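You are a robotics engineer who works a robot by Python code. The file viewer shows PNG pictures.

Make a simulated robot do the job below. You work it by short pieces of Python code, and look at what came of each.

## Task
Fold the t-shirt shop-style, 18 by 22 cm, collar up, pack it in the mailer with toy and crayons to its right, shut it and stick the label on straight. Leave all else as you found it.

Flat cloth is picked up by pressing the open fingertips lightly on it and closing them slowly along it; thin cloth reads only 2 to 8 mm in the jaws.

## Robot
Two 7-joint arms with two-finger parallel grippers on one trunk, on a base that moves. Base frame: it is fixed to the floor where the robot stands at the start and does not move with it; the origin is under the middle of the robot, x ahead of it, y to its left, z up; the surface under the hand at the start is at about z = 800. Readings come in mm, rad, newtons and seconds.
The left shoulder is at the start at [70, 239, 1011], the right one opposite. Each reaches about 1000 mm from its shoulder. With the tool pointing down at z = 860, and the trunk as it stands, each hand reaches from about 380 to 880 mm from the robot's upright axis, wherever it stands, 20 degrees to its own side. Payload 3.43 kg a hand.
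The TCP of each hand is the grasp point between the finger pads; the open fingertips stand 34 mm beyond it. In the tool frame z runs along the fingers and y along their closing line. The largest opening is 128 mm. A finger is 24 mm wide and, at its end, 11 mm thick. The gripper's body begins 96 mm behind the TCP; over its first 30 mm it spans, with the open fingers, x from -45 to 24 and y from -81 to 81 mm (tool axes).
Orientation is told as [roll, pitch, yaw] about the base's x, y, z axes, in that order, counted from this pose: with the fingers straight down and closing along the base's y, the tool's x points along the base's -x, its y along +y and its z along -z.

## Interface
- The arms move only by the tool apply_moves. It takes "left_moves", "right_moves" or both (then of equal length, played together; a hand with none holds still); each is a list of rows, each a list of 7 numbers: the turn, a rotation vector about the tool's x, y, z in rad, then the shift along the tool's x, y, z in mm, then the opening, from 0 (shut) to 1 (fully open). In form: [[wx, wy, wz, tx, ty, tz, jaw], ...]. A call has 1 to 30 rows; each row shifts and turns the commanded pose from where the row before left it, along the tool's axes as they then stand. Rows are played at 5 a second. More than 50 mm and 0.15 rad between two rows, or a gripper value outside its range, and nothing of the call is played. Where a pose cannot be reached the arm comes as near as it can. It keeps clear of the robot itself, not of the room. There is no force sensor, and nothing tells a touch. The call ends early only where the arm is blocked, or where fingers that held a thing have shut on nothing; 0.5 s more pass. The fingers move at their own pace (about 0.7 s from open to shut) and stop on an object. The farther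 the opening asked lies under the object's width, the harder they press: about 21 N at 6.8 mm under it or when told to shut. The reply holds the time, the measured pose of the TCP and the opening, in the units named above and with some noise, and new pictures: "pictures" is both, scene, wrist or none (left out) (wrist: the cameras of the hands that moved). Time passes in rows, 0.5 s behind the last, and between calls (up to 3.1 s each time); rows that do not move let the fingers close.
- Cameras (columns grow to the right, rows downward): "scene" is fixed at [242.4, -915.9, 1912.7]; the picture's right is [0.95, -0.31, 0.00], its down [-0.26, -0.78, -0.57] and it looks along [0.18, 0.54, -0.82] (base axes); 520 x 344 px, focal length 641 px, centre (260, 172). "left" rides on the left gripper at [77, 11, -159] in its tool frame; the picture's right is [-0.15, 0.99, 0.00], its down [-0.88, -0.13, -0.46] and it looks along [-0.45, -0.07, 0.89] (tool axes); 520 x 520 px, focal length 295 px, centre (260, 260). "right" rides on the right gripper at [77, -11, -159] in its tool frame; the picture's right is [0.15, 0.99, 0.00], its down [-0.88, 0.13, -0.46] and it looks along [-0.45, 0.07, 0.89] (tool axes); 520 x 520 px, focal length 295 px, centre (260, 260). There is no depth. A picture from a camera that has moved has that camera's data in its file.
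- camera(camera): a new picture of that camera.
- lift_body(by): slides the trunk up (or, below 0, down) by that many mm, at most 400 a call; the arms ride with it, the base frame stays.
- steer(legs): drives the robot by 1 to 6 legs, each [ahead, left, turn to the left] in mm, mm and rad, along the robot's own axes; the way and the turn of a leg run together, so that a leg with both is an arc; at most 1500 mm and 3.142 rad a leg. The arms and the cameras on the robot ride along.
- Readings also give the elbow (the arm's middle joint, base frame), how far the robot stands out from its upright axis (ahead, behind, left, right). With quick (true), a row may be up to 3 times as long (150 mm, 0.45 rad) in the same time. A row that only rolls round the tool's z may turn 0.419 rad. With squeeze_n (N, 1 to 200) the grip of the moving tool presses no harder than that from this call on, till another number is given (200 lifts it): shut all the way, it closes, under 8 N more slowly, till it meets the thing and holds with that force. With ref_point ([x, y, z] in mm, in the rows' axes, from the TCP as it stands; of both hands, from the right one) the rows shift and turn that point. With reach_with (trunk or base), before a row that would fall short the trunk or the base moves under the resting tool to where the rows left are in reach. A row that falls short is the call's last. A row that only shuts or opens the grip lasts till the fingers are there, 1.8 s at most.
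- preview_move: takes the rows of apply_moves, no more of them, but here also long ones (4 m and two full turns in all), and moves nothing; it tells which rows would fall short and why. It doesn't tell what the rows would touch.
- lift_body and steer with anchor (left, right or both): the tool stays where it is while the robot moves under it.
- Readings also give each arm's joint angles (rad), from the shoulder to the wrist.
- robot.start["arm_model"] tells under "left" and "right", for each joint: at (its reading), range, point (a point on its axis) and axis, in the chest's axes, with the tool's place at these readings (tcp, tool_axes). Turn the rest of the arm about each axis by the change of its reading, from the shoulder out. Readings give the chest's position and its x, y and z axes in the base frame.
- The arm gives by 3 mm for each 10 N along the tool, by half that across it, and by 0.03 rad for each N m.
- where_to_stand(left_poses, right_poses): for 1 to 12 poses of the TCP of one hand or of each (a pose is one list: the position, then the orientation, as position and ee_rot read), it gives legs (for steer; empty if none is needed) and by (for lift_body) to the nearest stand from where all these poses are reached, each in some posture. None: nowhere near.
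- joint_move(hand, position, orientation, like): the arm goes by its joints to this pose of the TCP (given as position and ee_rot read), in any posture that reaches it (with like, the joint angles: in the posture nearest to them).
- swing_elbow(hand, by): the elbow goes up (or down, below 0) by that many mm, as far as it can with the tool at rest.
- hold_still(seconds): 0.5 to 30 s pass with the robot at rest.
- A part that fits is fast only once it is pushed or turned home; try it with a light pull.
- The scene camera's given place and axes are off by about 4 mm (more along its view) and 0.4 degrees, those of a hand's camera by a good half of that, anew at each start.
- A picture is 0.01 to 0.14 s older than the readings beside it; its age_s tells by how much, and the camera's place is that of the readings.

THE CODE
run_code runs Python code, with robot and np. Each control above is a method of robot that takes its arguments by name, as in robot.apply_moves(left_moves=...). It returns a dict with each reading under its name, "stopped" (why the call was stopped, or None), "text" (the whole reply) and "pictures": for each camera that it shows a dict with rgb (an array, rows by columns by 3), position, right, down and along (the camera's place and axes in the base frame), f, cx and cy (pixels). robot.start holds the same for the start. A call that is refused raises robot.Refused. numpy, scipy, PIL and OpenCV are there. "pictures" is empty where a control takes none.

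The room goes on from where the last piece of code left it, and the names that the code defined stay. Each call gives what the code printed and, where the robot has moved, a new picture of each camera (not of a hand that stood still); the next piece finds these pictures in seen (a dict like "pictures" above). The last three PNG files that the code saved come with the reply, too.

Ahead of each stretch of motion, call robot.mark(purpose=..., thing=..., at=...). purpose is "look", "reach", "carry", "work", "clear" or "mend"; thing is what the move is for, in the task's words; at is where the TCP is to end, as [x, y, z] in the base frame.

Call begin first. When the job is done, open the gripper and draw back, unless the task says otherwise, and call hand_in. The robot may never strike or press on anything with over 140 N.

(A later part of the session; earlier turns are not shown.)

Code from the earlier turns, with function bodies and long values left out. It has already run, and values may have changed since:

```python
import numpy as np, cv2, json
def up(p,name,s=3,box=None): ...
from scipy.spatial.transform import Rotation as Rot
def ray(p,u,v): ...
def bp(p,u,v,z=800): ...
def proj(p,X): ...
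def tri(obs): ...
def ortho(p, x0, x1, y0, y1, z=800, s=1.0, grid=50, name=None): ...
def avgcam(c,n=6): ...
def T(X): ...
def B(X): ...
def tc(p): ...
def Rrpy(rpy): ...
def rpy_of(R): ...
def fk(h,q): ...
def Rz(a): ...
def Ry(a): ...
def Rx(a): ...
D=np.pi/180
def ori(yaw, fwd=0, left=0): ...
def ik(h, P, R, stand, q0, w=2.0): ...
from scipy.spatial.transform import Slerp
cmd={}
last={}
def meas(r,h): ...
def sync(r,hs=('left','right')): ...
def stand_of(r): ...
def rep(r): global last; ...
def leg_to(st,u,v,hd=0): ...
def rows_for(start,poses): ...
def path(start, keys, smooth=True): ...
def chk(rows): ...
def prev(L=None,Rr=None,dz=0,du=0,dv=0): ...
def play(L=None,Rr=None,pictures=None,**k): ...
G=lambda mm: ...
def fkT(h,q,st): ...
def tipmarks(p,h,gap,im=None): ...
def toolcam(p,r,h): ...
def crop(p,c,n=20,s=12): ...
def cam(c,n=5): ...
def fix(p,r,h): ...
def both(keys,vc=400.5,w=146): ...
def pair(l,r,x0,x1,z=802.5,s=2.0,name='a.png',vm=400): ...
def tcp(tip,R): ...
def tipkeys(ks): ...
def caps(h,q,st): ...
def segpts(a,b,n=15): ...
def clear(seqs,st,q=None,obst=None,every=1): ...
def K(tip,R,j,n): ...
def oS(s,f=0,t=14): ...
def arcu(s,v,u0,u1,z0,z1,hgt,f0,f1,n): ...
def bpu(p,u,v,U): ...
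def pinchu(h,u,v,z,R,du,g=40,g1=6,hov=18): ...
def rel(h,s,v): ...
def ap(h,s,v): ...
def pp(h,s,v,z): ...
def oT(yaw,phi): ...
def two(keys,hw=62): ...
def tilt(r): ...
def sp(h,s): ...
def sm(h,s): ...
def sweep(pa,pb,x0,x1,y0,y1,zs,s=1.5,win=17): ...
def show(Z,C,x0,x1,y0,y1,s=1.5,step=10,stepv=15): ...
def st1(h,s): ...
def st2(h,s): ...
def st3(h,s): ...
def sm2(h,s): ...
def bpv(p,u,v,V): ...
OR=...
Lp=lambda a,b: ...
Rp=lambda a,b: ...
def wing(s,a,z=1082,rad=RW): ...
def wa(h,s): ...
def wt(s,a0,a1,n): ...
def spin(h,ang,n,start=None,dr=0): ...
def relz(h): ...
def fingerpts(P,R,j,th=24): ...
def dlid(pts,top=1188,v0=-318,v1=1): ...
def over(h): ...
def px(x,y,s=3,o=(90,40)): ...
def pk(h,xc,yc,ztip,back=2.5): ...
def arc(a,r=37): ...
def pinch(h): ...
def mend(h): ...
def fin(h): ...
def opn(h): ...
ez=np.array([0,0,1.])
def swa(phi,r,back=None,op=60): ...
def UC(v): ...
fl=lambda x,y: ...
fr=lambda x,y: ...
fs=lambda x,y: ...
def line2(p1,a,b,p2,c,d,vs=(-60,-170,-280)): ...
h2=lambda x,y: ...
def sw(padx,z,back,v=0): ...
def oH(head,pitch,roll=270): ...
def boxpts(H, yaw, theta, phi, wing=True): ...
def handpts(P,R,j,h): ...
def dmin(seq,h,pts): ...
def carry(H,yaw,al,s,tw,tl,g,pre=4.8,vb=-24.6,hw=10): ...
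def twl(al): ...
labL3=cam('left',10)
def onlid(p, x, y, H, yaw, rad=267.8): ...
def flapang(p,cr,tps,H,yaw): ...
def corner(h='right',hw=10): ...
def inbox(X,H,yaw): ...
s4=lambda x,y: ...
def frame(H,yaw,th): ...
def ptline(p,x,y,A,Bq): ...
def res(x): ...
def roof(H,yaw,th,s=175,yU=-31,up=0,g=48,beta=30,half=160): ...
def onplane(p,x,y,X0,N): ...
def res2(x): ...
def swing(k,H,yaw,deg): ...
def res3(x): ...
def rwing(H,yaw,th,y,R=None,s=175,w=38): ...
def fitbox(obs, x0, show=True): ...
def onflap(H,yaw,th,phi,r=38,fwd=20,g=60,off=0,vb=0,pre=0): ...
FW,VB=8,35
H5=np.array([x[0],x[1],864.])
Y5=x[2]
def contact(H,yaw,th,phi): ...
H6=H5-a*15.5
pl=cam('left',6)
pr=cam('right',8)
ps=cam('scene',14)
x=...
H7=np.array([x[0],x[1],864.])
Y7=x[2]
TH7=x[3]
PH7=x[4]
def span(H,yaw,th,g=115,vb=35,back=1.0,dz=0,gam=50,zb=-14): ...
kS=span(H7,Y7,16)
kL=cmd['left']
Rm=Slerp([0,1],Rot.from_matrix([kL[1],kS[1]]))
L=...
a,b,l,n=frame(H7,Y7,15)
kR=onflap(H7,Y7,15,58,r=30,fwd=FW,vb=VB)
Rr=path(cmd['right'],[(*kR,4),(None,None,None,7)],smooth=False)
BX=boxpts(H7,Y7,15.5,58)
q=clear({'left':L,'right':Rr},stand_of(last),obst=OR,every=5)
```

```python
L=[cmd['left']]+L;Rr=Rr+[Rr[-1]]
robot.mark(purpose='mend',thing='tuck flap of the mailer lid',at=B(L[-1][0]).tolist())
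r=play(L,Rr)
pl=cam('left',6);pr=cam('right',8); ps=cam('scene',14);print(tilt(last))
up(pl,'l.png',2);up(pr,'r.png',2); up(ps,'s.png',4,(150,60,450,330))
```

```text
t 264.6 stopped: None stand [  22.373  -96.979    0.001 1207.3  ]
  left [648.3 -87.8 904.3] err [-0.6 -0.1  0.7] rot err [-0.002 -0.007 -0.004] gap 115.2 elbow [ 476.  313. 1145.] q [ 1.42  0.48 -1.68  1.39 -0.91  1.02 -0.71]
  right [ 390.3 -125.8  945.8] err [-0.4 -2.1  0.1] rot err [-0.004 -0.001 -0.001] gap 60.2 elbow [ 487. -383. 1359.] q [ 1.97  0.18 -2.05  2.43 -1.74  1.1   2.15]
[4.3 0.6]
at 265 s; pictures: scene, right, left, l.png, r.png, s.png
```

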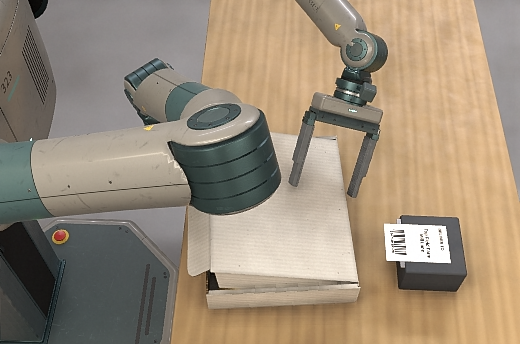

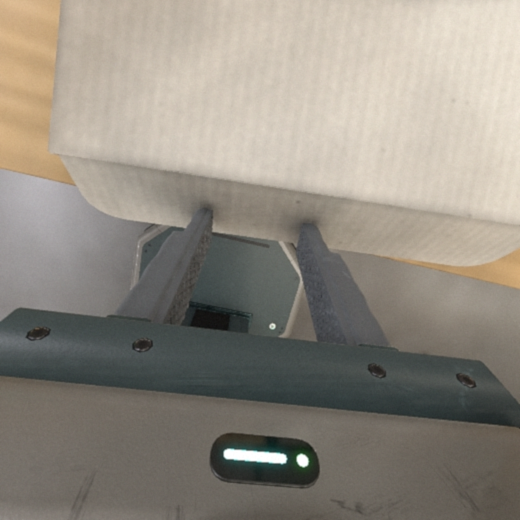

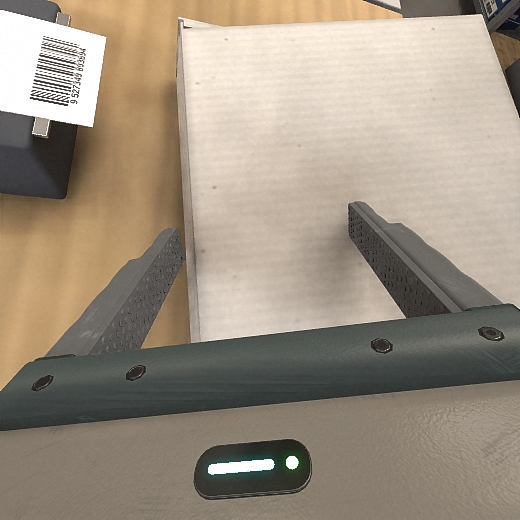

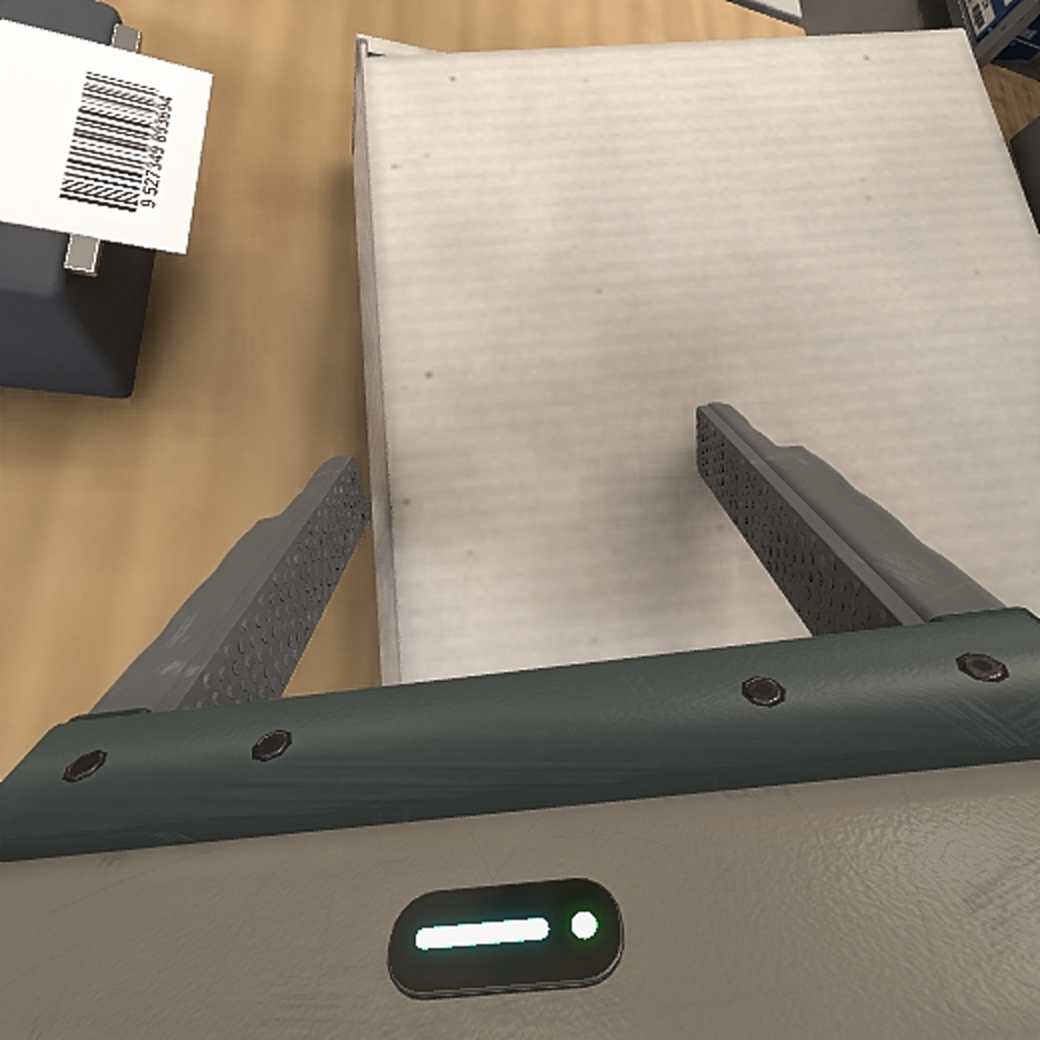

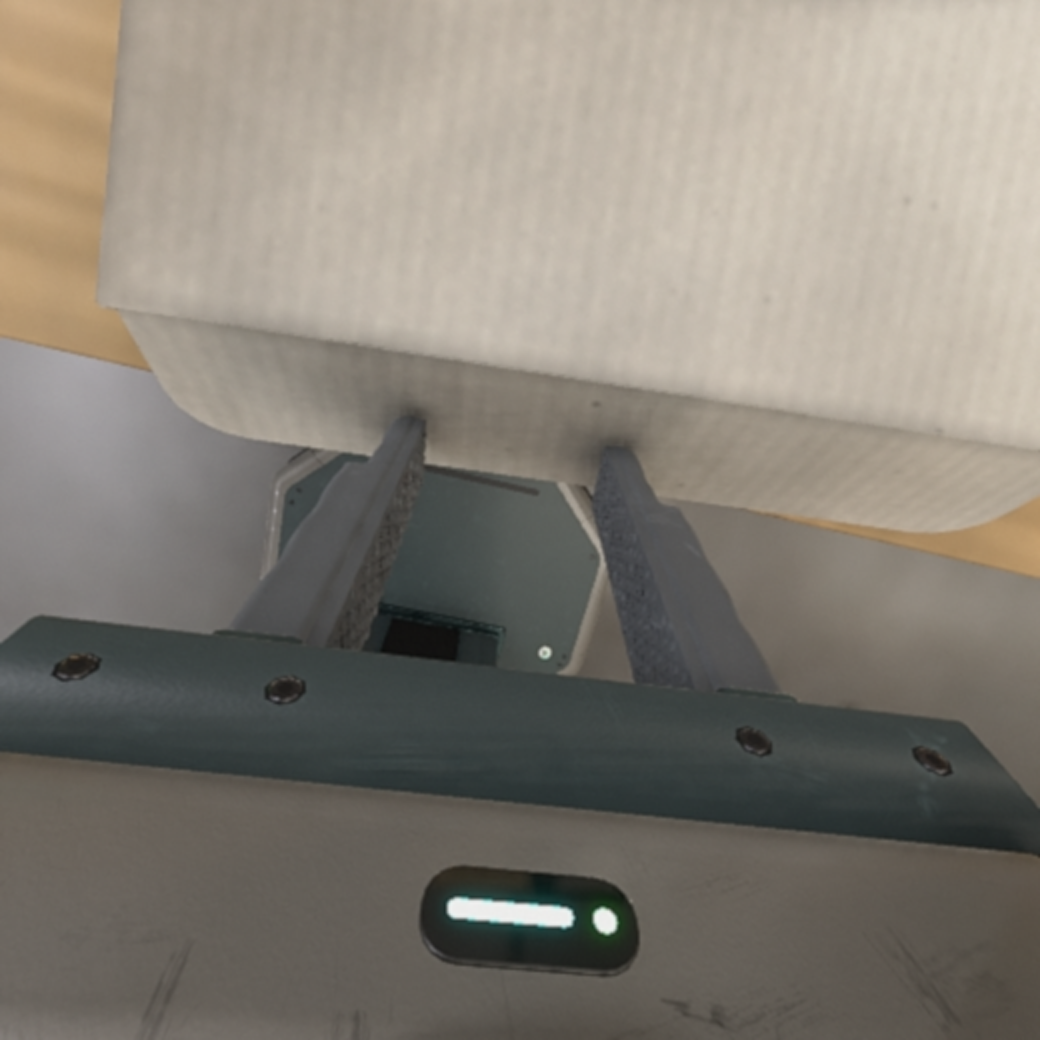

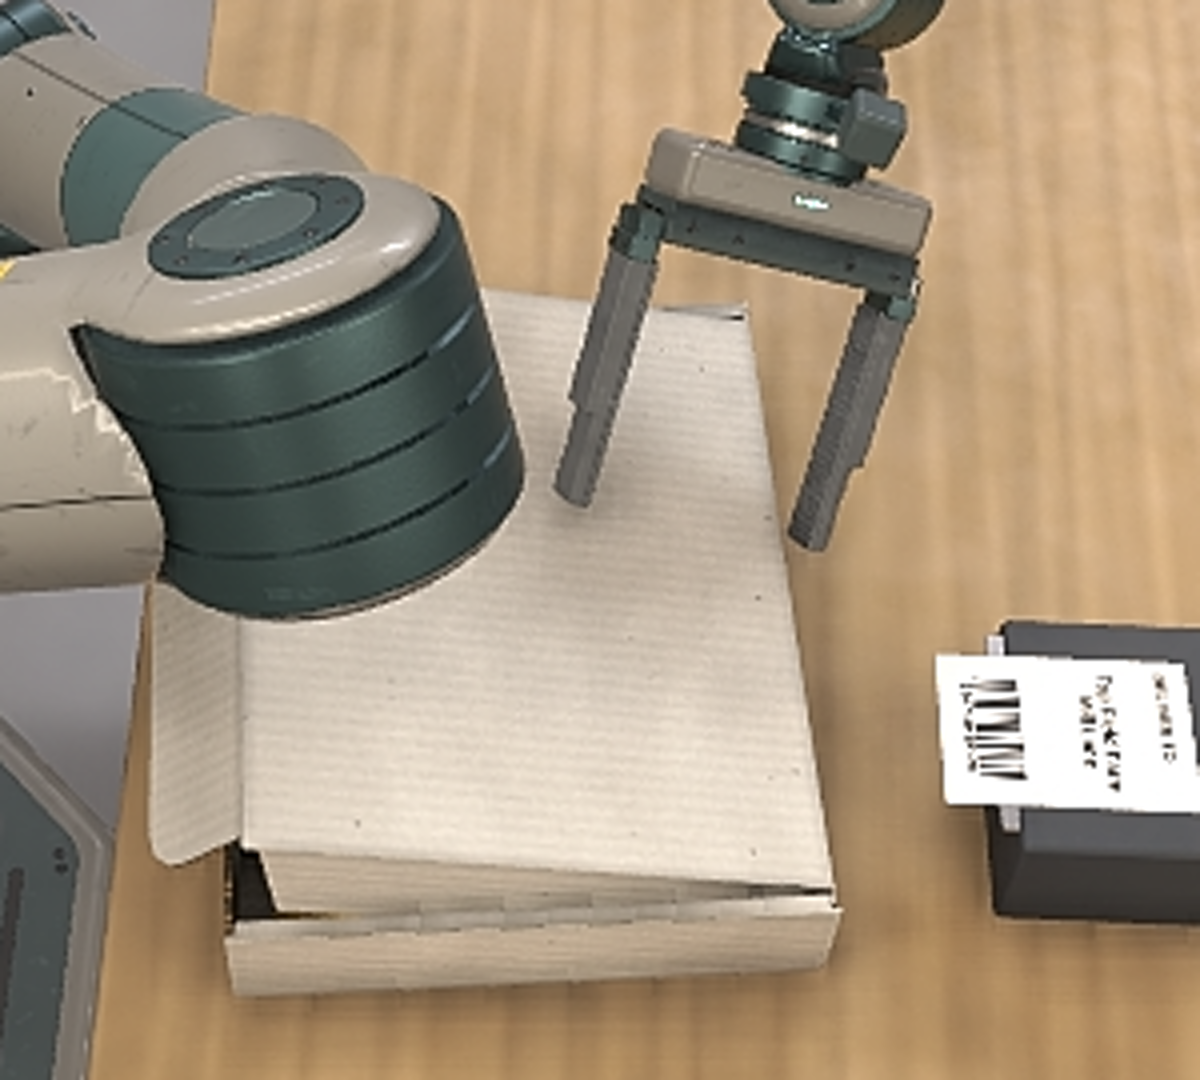

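```python
labL4=cam('left',10)
x=fitbox([(ps,s4(748,302),'FL',.4),(ps,s4(842,908),'FR',.4),(ps,s4(225,938),'NR',.4),(ps,s4(243,848),'CR',.5),(ps,s4(151,680),'tip',.7),(ps,s4(151,810),'tip',.7),
  (pr,h2(98,303),'CL',1),(pr,h2(500,367),'crease',1),(pr,h2(1000,444),'crease',1),(pr,h2(300,447),'tip',1),(pr,h2(880,530),'tip',1),
  (pl,h2(357,35),'FR',.7),(pl,h2(387,480),'hinge',.7),(pl,h2(400,680),'hinge',.7),(pl,h2(965,29),'CR',.7),(pl,h2(1038,230),'crease',.7)],[690,-130,5.8,14,58])
H8=np.array([x[0],x[1],864.]);Y8=x[2];TH8=x[3];PH8=x[4]
print(contact(H8,Y8,TH8,PH8))
def spanc():
    P,R=meas(last,'left')[:2];e=R[:,1]*np.sign(R[2,1]);g=last['left_finger_gap']
    return P+34*R[:,2]-12*R[:,0]-e*g/2,P+34*R[:,2]-12*R[:,0]+e*g/2
cb,cf=spanc();print(inbox(cb,H8,Y8).round(1),inbox(cf,H8,Y8).round(1))
```

```text
[ 689.1 -139.4    4.7   14.9   58.1] [ 0.4  0.6  0.4  1.8  0.4  1.8  0.   2.   0.2 -0.1 -2.7  1.4 -1.  -1.6 -0.  -0.   0.2 -1.4  1.   1.6 -3.  -2.9  2.3]
[(np.float64(28.6), np.float64(-0.1), np.float64(2.8)), (np.float64(29.1), np.float64(0.0), np.float64(72.8))]
[ -3.7  42.1 -13.1] [102.6  41.7  31.4]
at 265 s; pictures: none, as the robot has not moved
```

```python
def edge(x,z,H=None,yaw=None,vb=38,g=60,fwd=8):
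    H=H8 if H is None else H;yaw=Y8 if yaw is None else yaw
    a,b,l,n=frame(H,yaw,0);R=Rz(yaw*D)@ori(180,fwd)
    return (H+a*x+b*vb+ez*z-R@np.array([12,0,34.]),R,G(g))
Rr=path(cmd['right'],[(*edge(303,49),2),(*edge(311,36),1),(*edge(307,12),2),(*edge(294,7),2),(*edge(275,6),3),(*edge(260,6),4)])
a,b,l,n=frame(H8,Y8,0)
L=path(cmd['left'],[(cmd['left'][0]+a*2.2+ez*0.6,None,None,2),(None,None,None,12)],smooth=False)
prev(L,Rr)
robot.mark(purpose='work',thing='tuck flap of the mailer lid',at=B(Rr[-1][0]).tolist())
r=play(L,Rr)
pl=cam('left',6);pr=cam('right',8); ps=cam('scene',16);print(tilt(last))
up(pl,'l.png',2);up(pr,'r.png',2); up(ps,'s.png',14,(185,250,255,315))
```

```text
{'left_moves': (14, (np.float64(1.1), np.float64(0.0))), 'right_moves': (14, (np.float64(15.3), np.float64(0.004)))} every row is in reach
t 267.8 stopped: None stand [  21.895  -96.833    0.001 1205.9  ]
  left [648.6 -87.5 910.4] err [1.9 0.4 6.2] rot err [-0.013  0.012  0.005] gap 114.9 elbow [ 477.  313. 1149.] q [ 1.44  0.48 -1.7   1.39 -0.86  1.02 -0.72]
  right [ 407.7 -126.1  900.1] err [-2.6 -2.1 -1.9] rot err [-0.005  0.005  0.002] gap 60.2 elbow [ 499. -379. 1324.] q [ 1.89  0.16 -2.14  2.37 -1.85  1.07  2.14]
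[3.8 0.5]
at 268 s; pictures: scene, right, left, l.png, r.png, s.png
```

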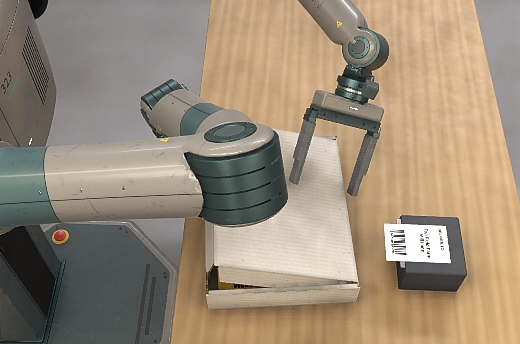

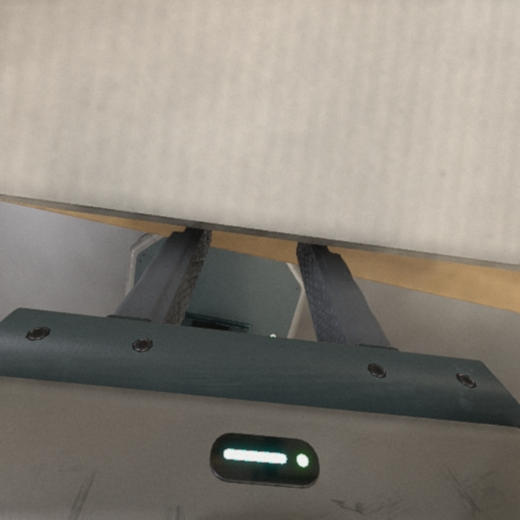

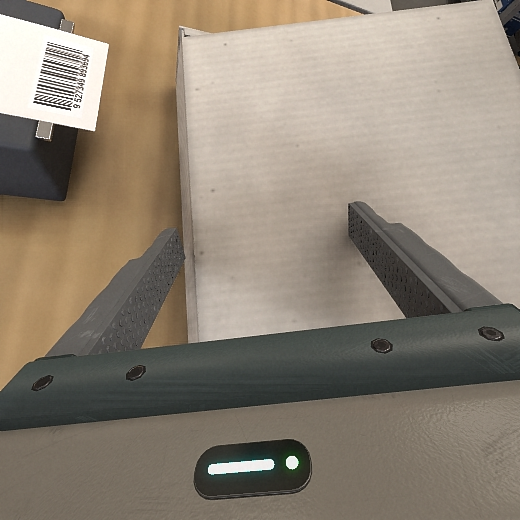

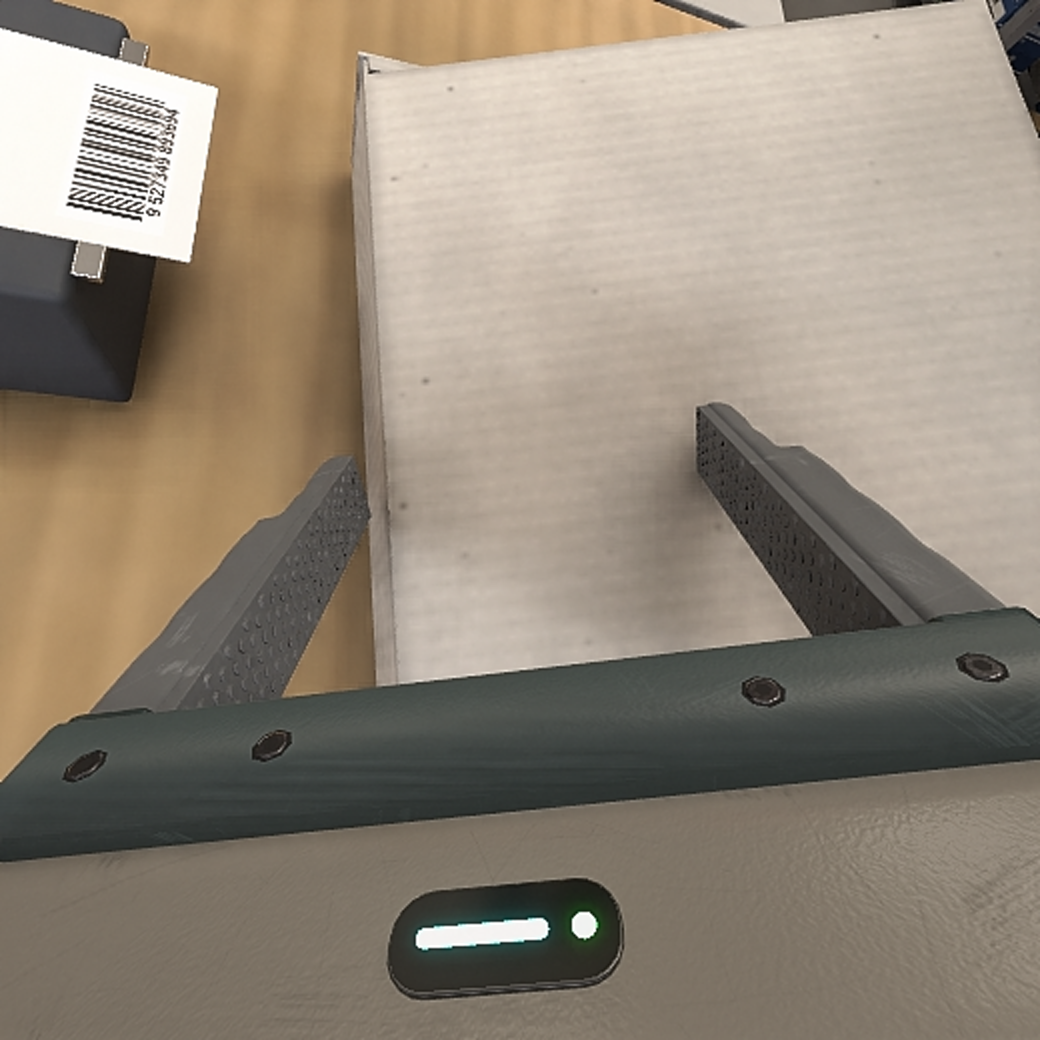

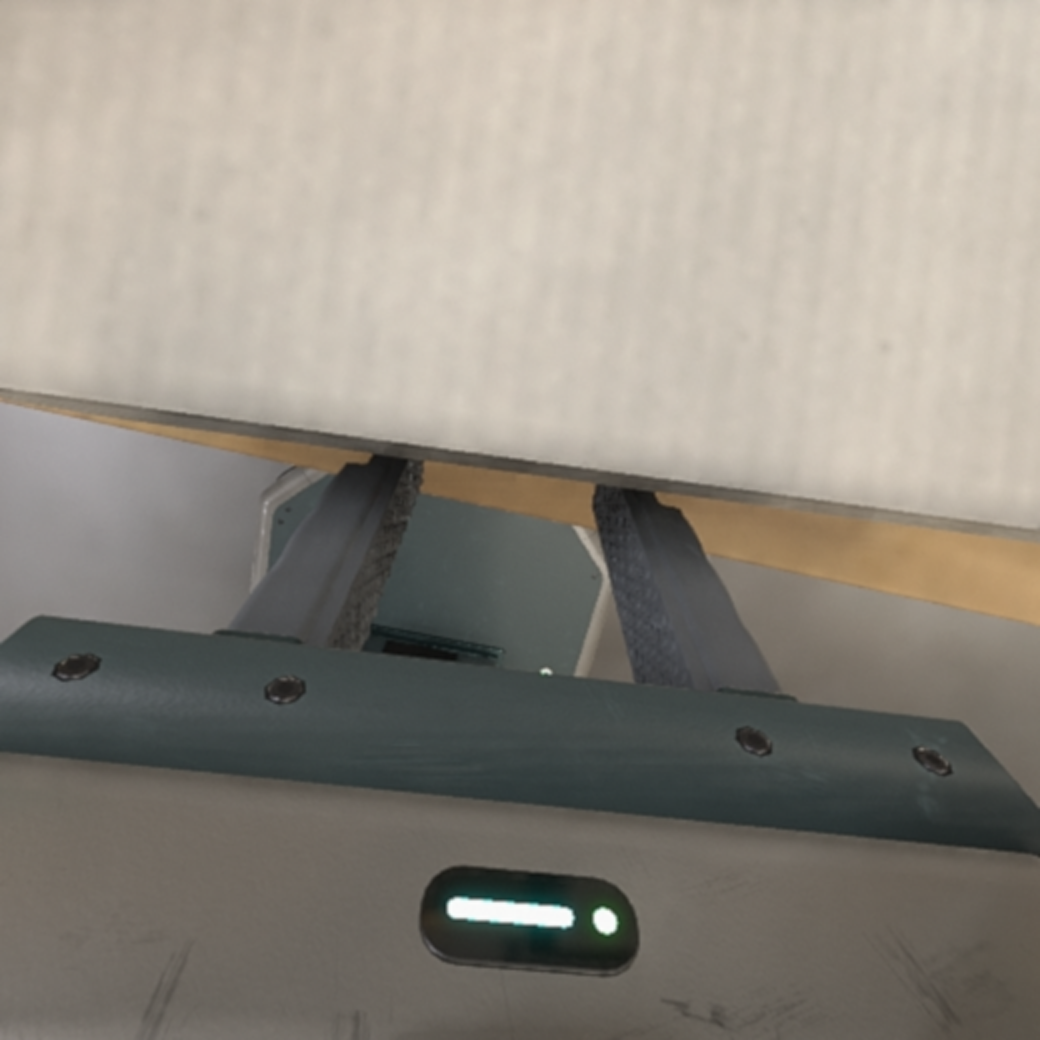

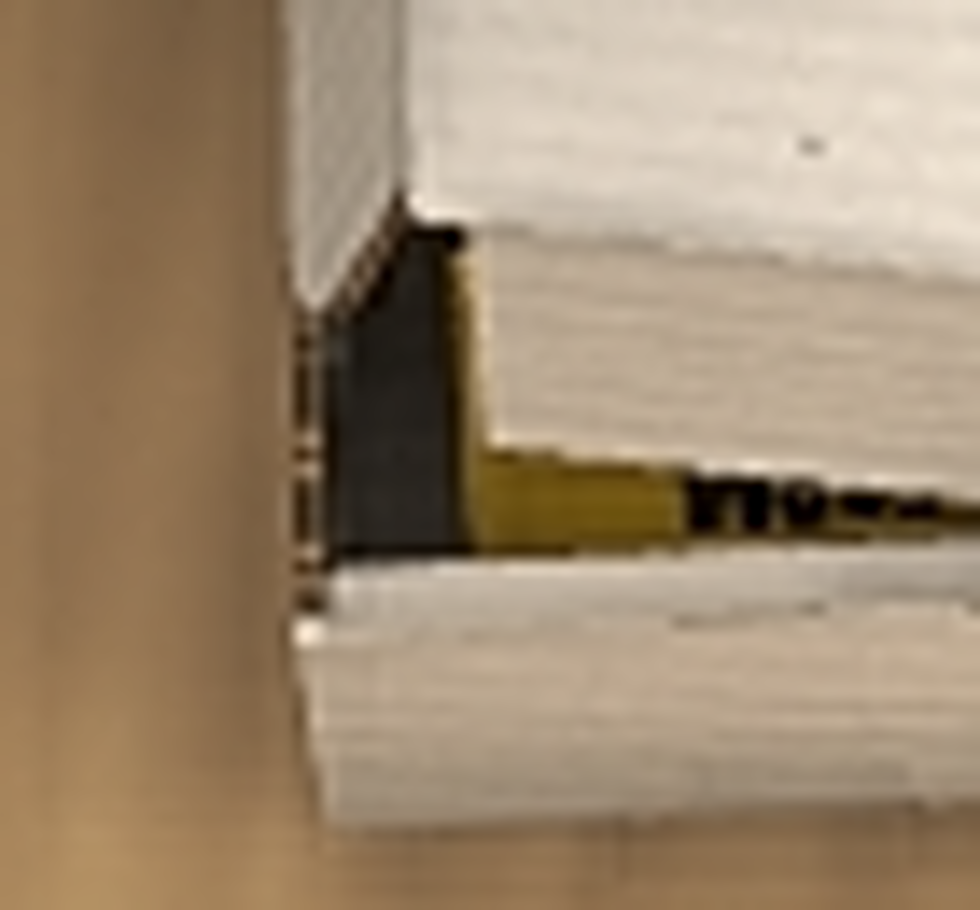

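```python
s14=lambda x,y:(185+x/14,250+y/14)
x=fitbox([(ps,s14(293,622),'NR',.6),(ps,s14(408,222),'CR',.6),(ps,s14(285,100),'tip',1),(ps,s14(287,240),'tip',1),(ps,s14(295,450),'front',1),
  (pr,h2(200,410),'crease',1),(pr,h2(1000,522),'crease',1),(pr,h2(200,425),'tip',1),(pr,h2(900,525),'tip',1),
  (pl,h2(358,52),'FR',.7),(pl,h2(387,480),'hinge',.7),(pl,h2(398,680),'hinge',.7),(pl,h2(986,0),'crease',.7),(pl,h2(1039,137),'crease',.7)],[690,-139,4.7,19,95])
H9=np.array([x[0],x[1],864.]);Y9=x[2];TH9=x[3];PH9=x[4]
print('tip x,z',267*np.cos(TH9*D)+58*np.cos((PH9-TH9)*D)+1.5,267*np.sin(TH9*D)-58*np.sin((PH9-TH9)*D))
P,R=meas(last,'right')[:2];print([inbox(P+R@np.array([12,s*35,34.]),H9,Y9).round(1) for s in (1,-1)])
cb,cf=spanc();print(inbox(cb,H9,Y9).round(1),inbox(cf,H9,Y9).round(1))
print('scene: wall outer/inner',[inbox(bp(ps,*s14(x_,450),864),H9,Y9).round(1) for x_ in (295,322)],'flap tip',[inbox(bp(ps,*s14(286,200),z),H9,Y9).round(1) for z in (890,896)])
```

```text
[ 688.8 -135.9    4.5   21.    94.7] [ 0.6  1.3  0.5  0.2  1.3  1.2  0.8 -0.4 -1.4 -0.8  0.   0.9  0.8  2.   2.6 -0.1 -0.3]
tip x,z 267.0818552280694 40.07400013815467
[array([262.8,  -3.2,   4.2]), array([263.2,  66.8,   3.8])]
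[-2.8 38.8 -7.6] [102.3  37.6  39. ]
scene: wall outer/inner [array([ 270.9, -143.3,    0. ]), array([ 267.5, -143.5,    0. ])] flap tip [array([ 270.2, -121.2,   26. ]), array([ 269.8, -124.2,   32. ])]
at 268 s; pictures: none, as the robot has not moved
```

```python
def press(k,deg,dz=0):
    P,R,j=k;e=R[:,1]*np.sign(R[2,1]);cb=P+34*R[:,2]-12*R[:,0]-e*j*64
    P2,R2,_=swing(k,cb,Y9,-deg);return (P2+ez*dz,R2,j)
kP=cmd['left']
L=[press(kP,d,-d*0.25) for d in (0.5,1.5,2.6,3.8,5,6,6.5)]
Rr=path(cmd['right'],[(*edge(258.3,6.5),3),(None,None,None,4)],smooth=False)
prev(L,Rr)
robot.mark(purpose='work',thing='mailer lid',at=B(L[-1][0]).tolist())
r=play(L,Rr)
pl=cam('left',6);pr=cam('right',8); ps=cam('scene',16);print(tilt(last))
cb,cf=spanc();c=inbox(cf,H9,Y9);print(inbox(cb,H9,Y9).round(1),c.round(1),'theta',np.degrees(np.arctan2(c[2]-1.5,c[0])).round(1))
P,R=meas(last,'right')[:2];print([inbox(P+R@np.array([12,s*35,34.]),H9,Y9).round(1) for s in (1,-1)])
up(pr,'r.png',2); up(ps,'s.png',14,(185,250,255,315))
```

```text
{'left_moves': (7, (np.float64(1.6), np.float64(0.021))), 'right_moves': (7, (np.float64(0.6), np.float64(0.0)))} every row is in reach
t 269.8 stopped: None stand [  22.245  -96.919    0.001 1205.7  ]
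  left [641.8 -88.5 900.1] err [ 1.  -0.1  2.3] rot err [-0.002  0.005 -0.001] gap 115.2 elbow [ 472.  325. 1155.] q [ 1.45  0.52 -1.74  1.5  -0.98  0.9  -0.69]
  right [ 410.  -125.8  902.1] err [-2.  -2.  -0.4] rot err [-0.005  0.01   0.   ] gap 60.2 elbow [ 498. -381. 1325.] q [ 1.9   0.17 -2.13  2.36 -1.83  1.06  2.13]
[4.2 0.6]
[ -2.3  38.7 -12.9] [107.9  37.6  20.6] theta 10.0
[array([260.8,  -3.1,   6.1]), array([261. ,  66.9,   5.8])]
at 270 s; pictures: scene, left, r.png, s.png
```

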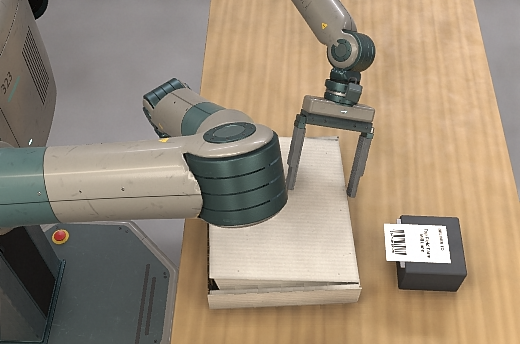

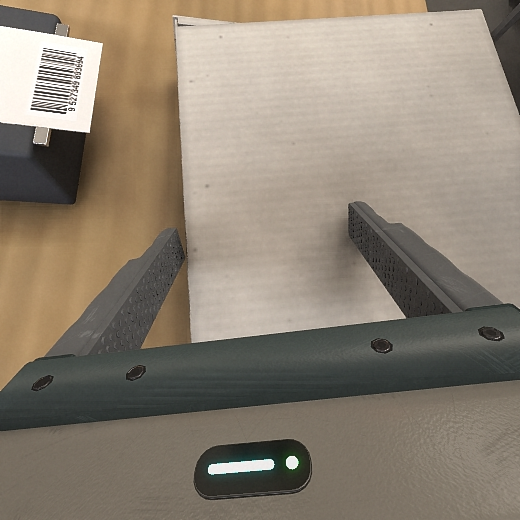

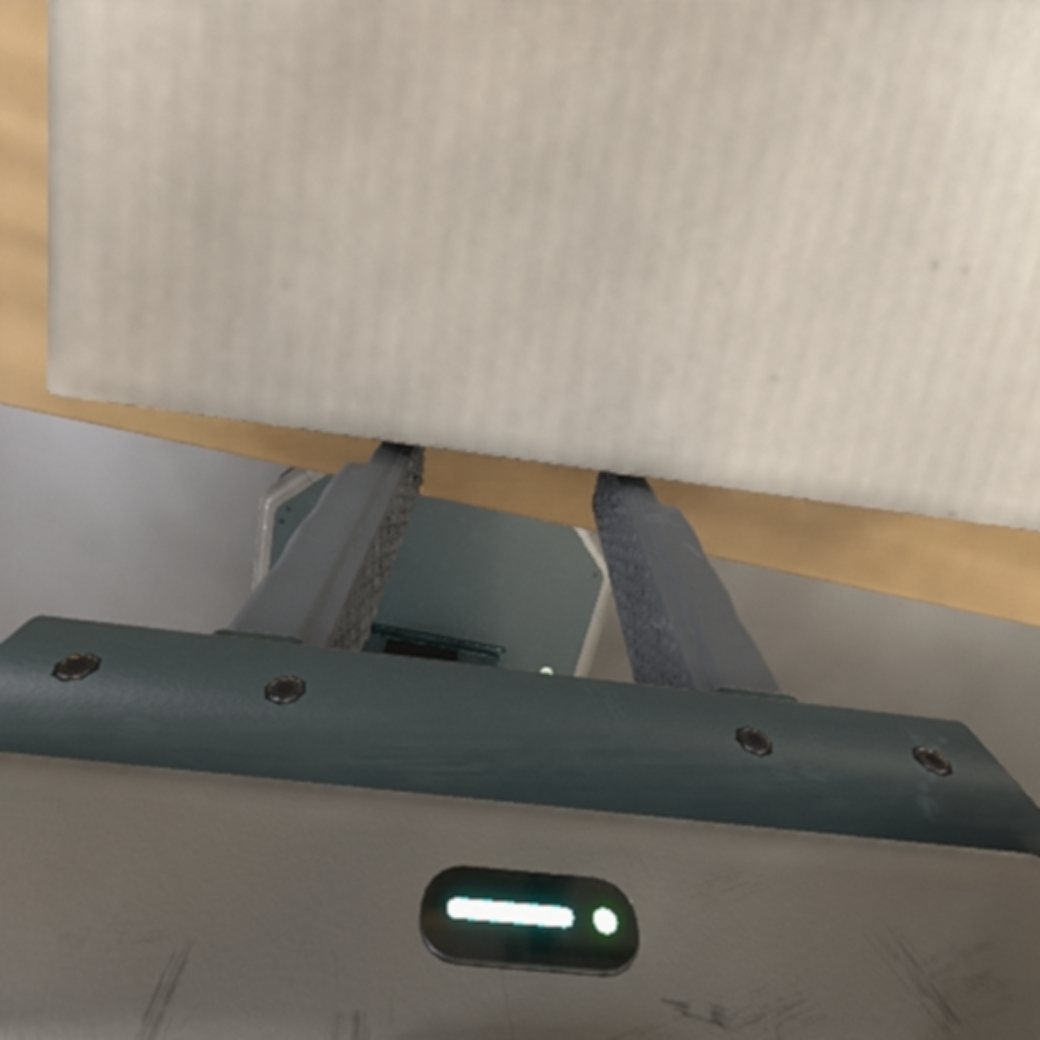

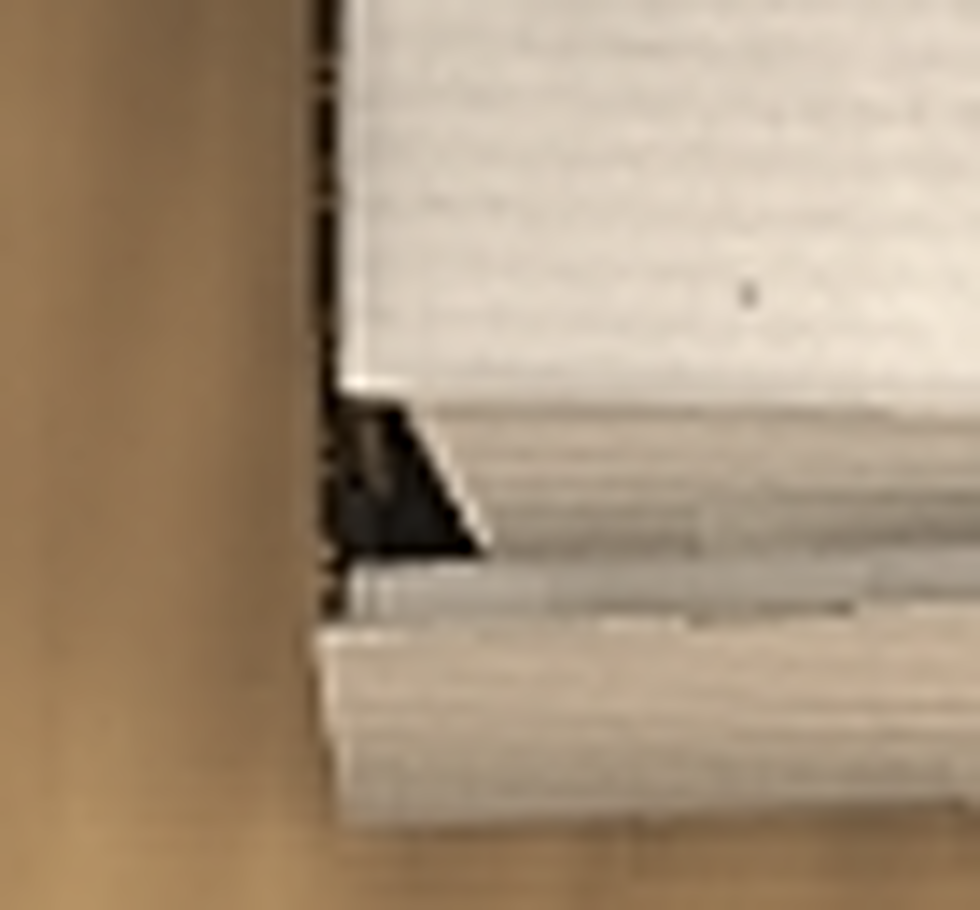

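```python
H8=H9+[1.5,0,0];Y8=Y9
Rr=path(cmd['right'],[(*edge(274,10),2),(*edge(276,42),2),(*edge(258,56,vb=20,g=70,fwd=4),2),(*edge(236,46,vb=10,g=80,fwd=0),2),(*edge(235,6,vb=10,g=80,fwd=0),5)])
L=[press(kP,d,-1.6) for d in (6.5,7,8,9,9.5)];L+=[L[-1]]*(len(Rr)-len(L))
prev(L,Rr);q=clear({'left':L,'right':Rr},stand_of(last),obst=OR,every=6)
robot.mark(purpose='work',thing='mailer lid',at=B(Rr[-1][0]).tolist())
r=play(L,Rr)
pl=cam('left',6);pr=cam('right',8); ps=cam('scene',16);print(tilt(last))
up(pl,'l.png',2);up(pr,'r.png',2); up(ps,'s.png',4,(150,60,450,330))
```

```text
{'left_moves': (13, (np.float64(1.2), np.float64(0.017))), 'right_moves': (13, (np.float64(17.8), np.float64(0.035)))} every row is in reach
0 arms 131.0 ('body', 'cam') obst 270.0 ('right', 'upper') ik [0. 0.] elb [ 475.  325. 1152.] [ 501. -374. 1324.]
6 arms 126.0 ('body', 'cam') obst 253.0 ('right', 'upper') ik [0. 0.] elb [ 473.  330. 1155.] [ 481. -431. 1354.]
12 arms 95.0 ('body', 'cam') obst 227.0 ('right', 'upper') ik [0. 0.] elb [ 473.  330. 1155.] [ 494. -430. 1316.]
t 273.1 stopped: None stand [  22.817  -97.031    0.001 1205.6  ]
  left [638.1 -88.5 896.1] err [-0.3  0.   0.8] rot err [ 0.001 -0.005  0.004] gap 115.5 elbow [ 469.  332. 1159.] q [ 1.47  0.53 -1.76  1.56 -1.04  0.83 -0.65]
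  right [ 443.1 -147.4  904.8] err [-0.2 -2.1  0.8] rot err [0.    0.    0.004] gap 80.0 elbow [ 491. -430. 1322.] q [ 1.89  0.28 -2.14  2.23 -1.61  1.01  1.79]
[4.6 0.5]
at 273 s; pictures: scene, right, left, l.png, r.png, s.png
```

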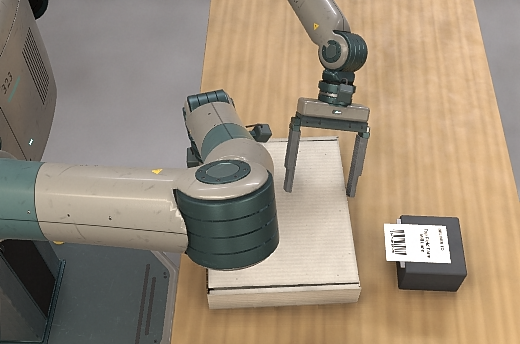

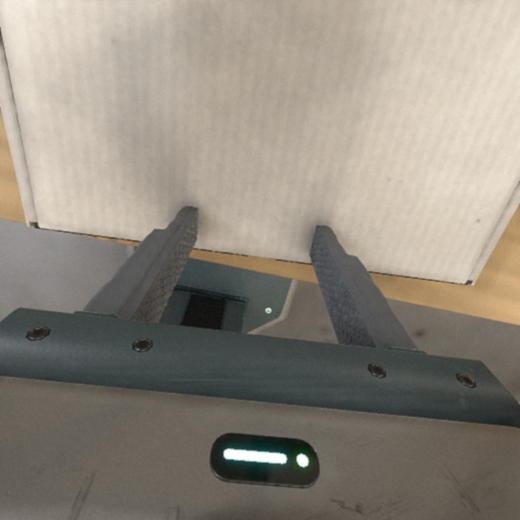

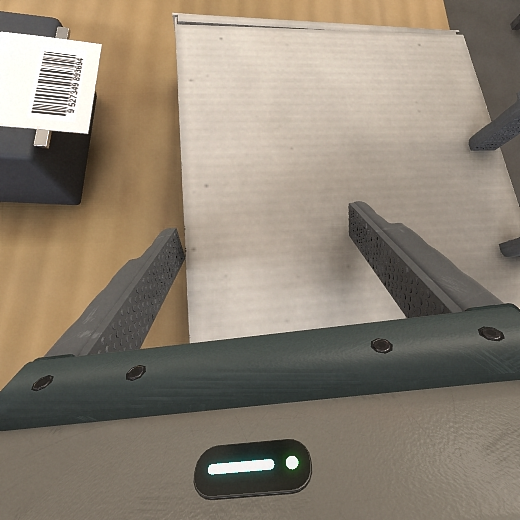

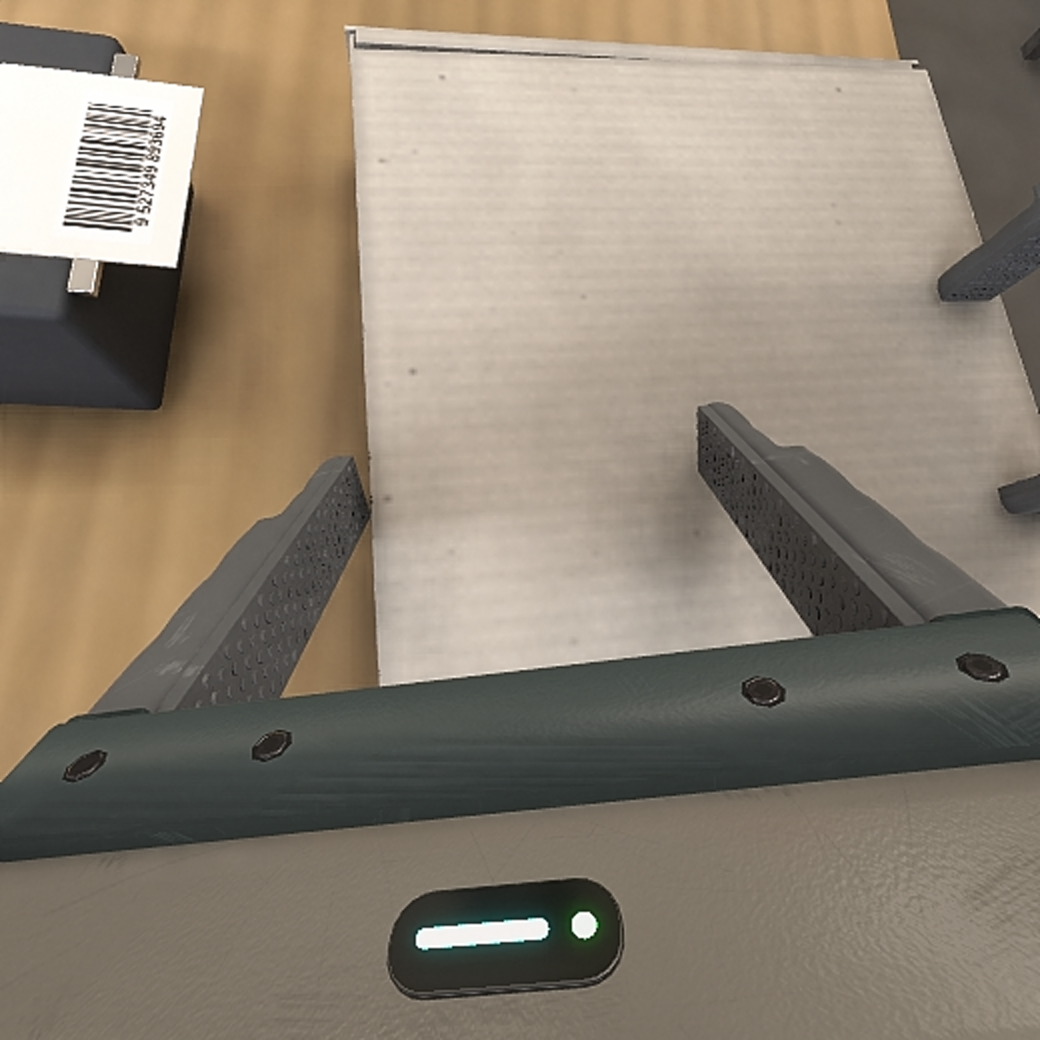

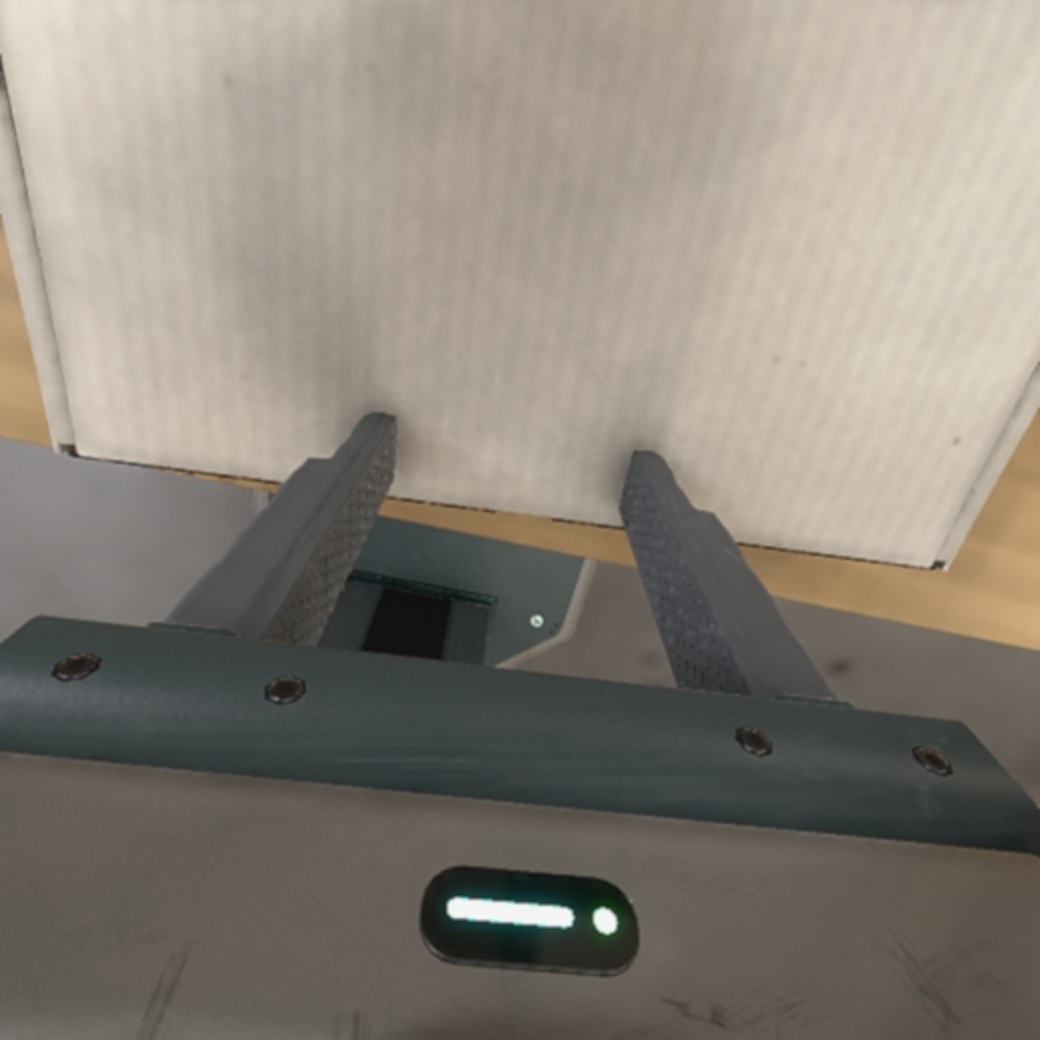

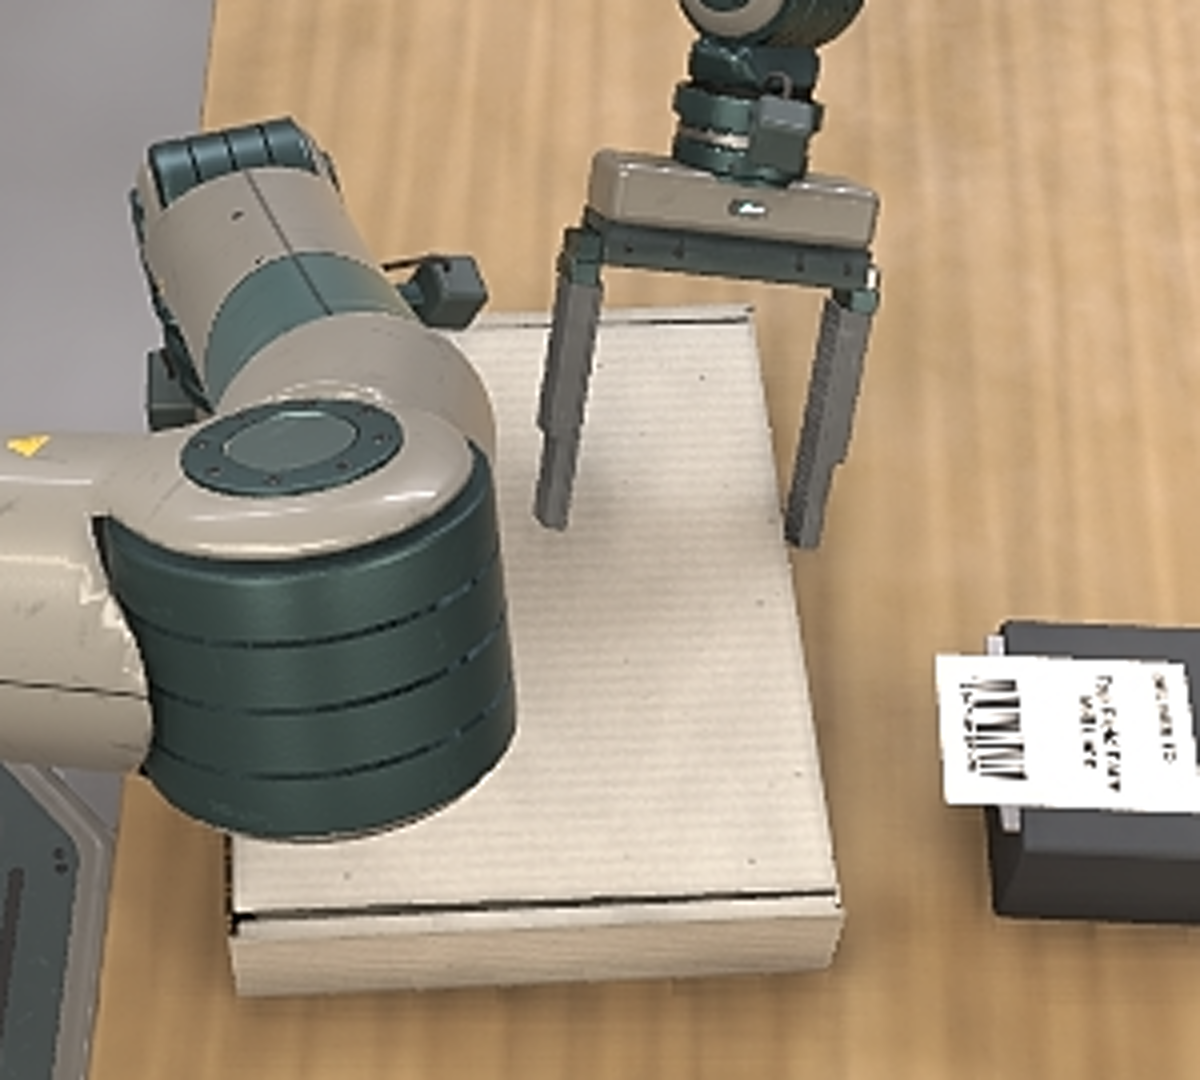

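```python
labL5=pl
for nm,obs in (('near-left',[(labL3,*h2(637,322)),(labL4,*h2(186,254)),(labL5,*h2(176,268)),fl(189,908)]),
               ('near-right',[(labL3,*h2(725,202)),(labL4,*h2(213,74)),(labL5,*h2(203,88)),fl(485,1112)])):
    X,e=tri(obs);print(nm,X.round(1),e)
up(labL3,'l.png',8,(280,10,390,170));up(labL5,'l2.png',8,(0,10,120,160))
print('bar',tri([(labL3,*h2(597,267)),(labL4,*h2(96,274)),(labL5,*h2(97,293)),fl(232,755)]))
```

```text
near-left [ 754.1 -175.8  876.2] [array([ 1. , -0.6]), array([0.5, 0.9]), array([0.5, 0.6]), array([ 0.3, -0.1])]
near-right [ 753.2 -252.7  876.5] [array([ 1.2, -0.9]), array([0.4, 0.7]), array([0.6, 1. ]), array([ 0.2, -0.1])]
bar (array([ 778.442, -164.971,  874.873]), [array([0.2, 0.1]), array([0.7, 0.1]), array([-0.2,  0.9]), array([0.5, 0.1])])
at 273 s; pictures: l.png, l2.png
```

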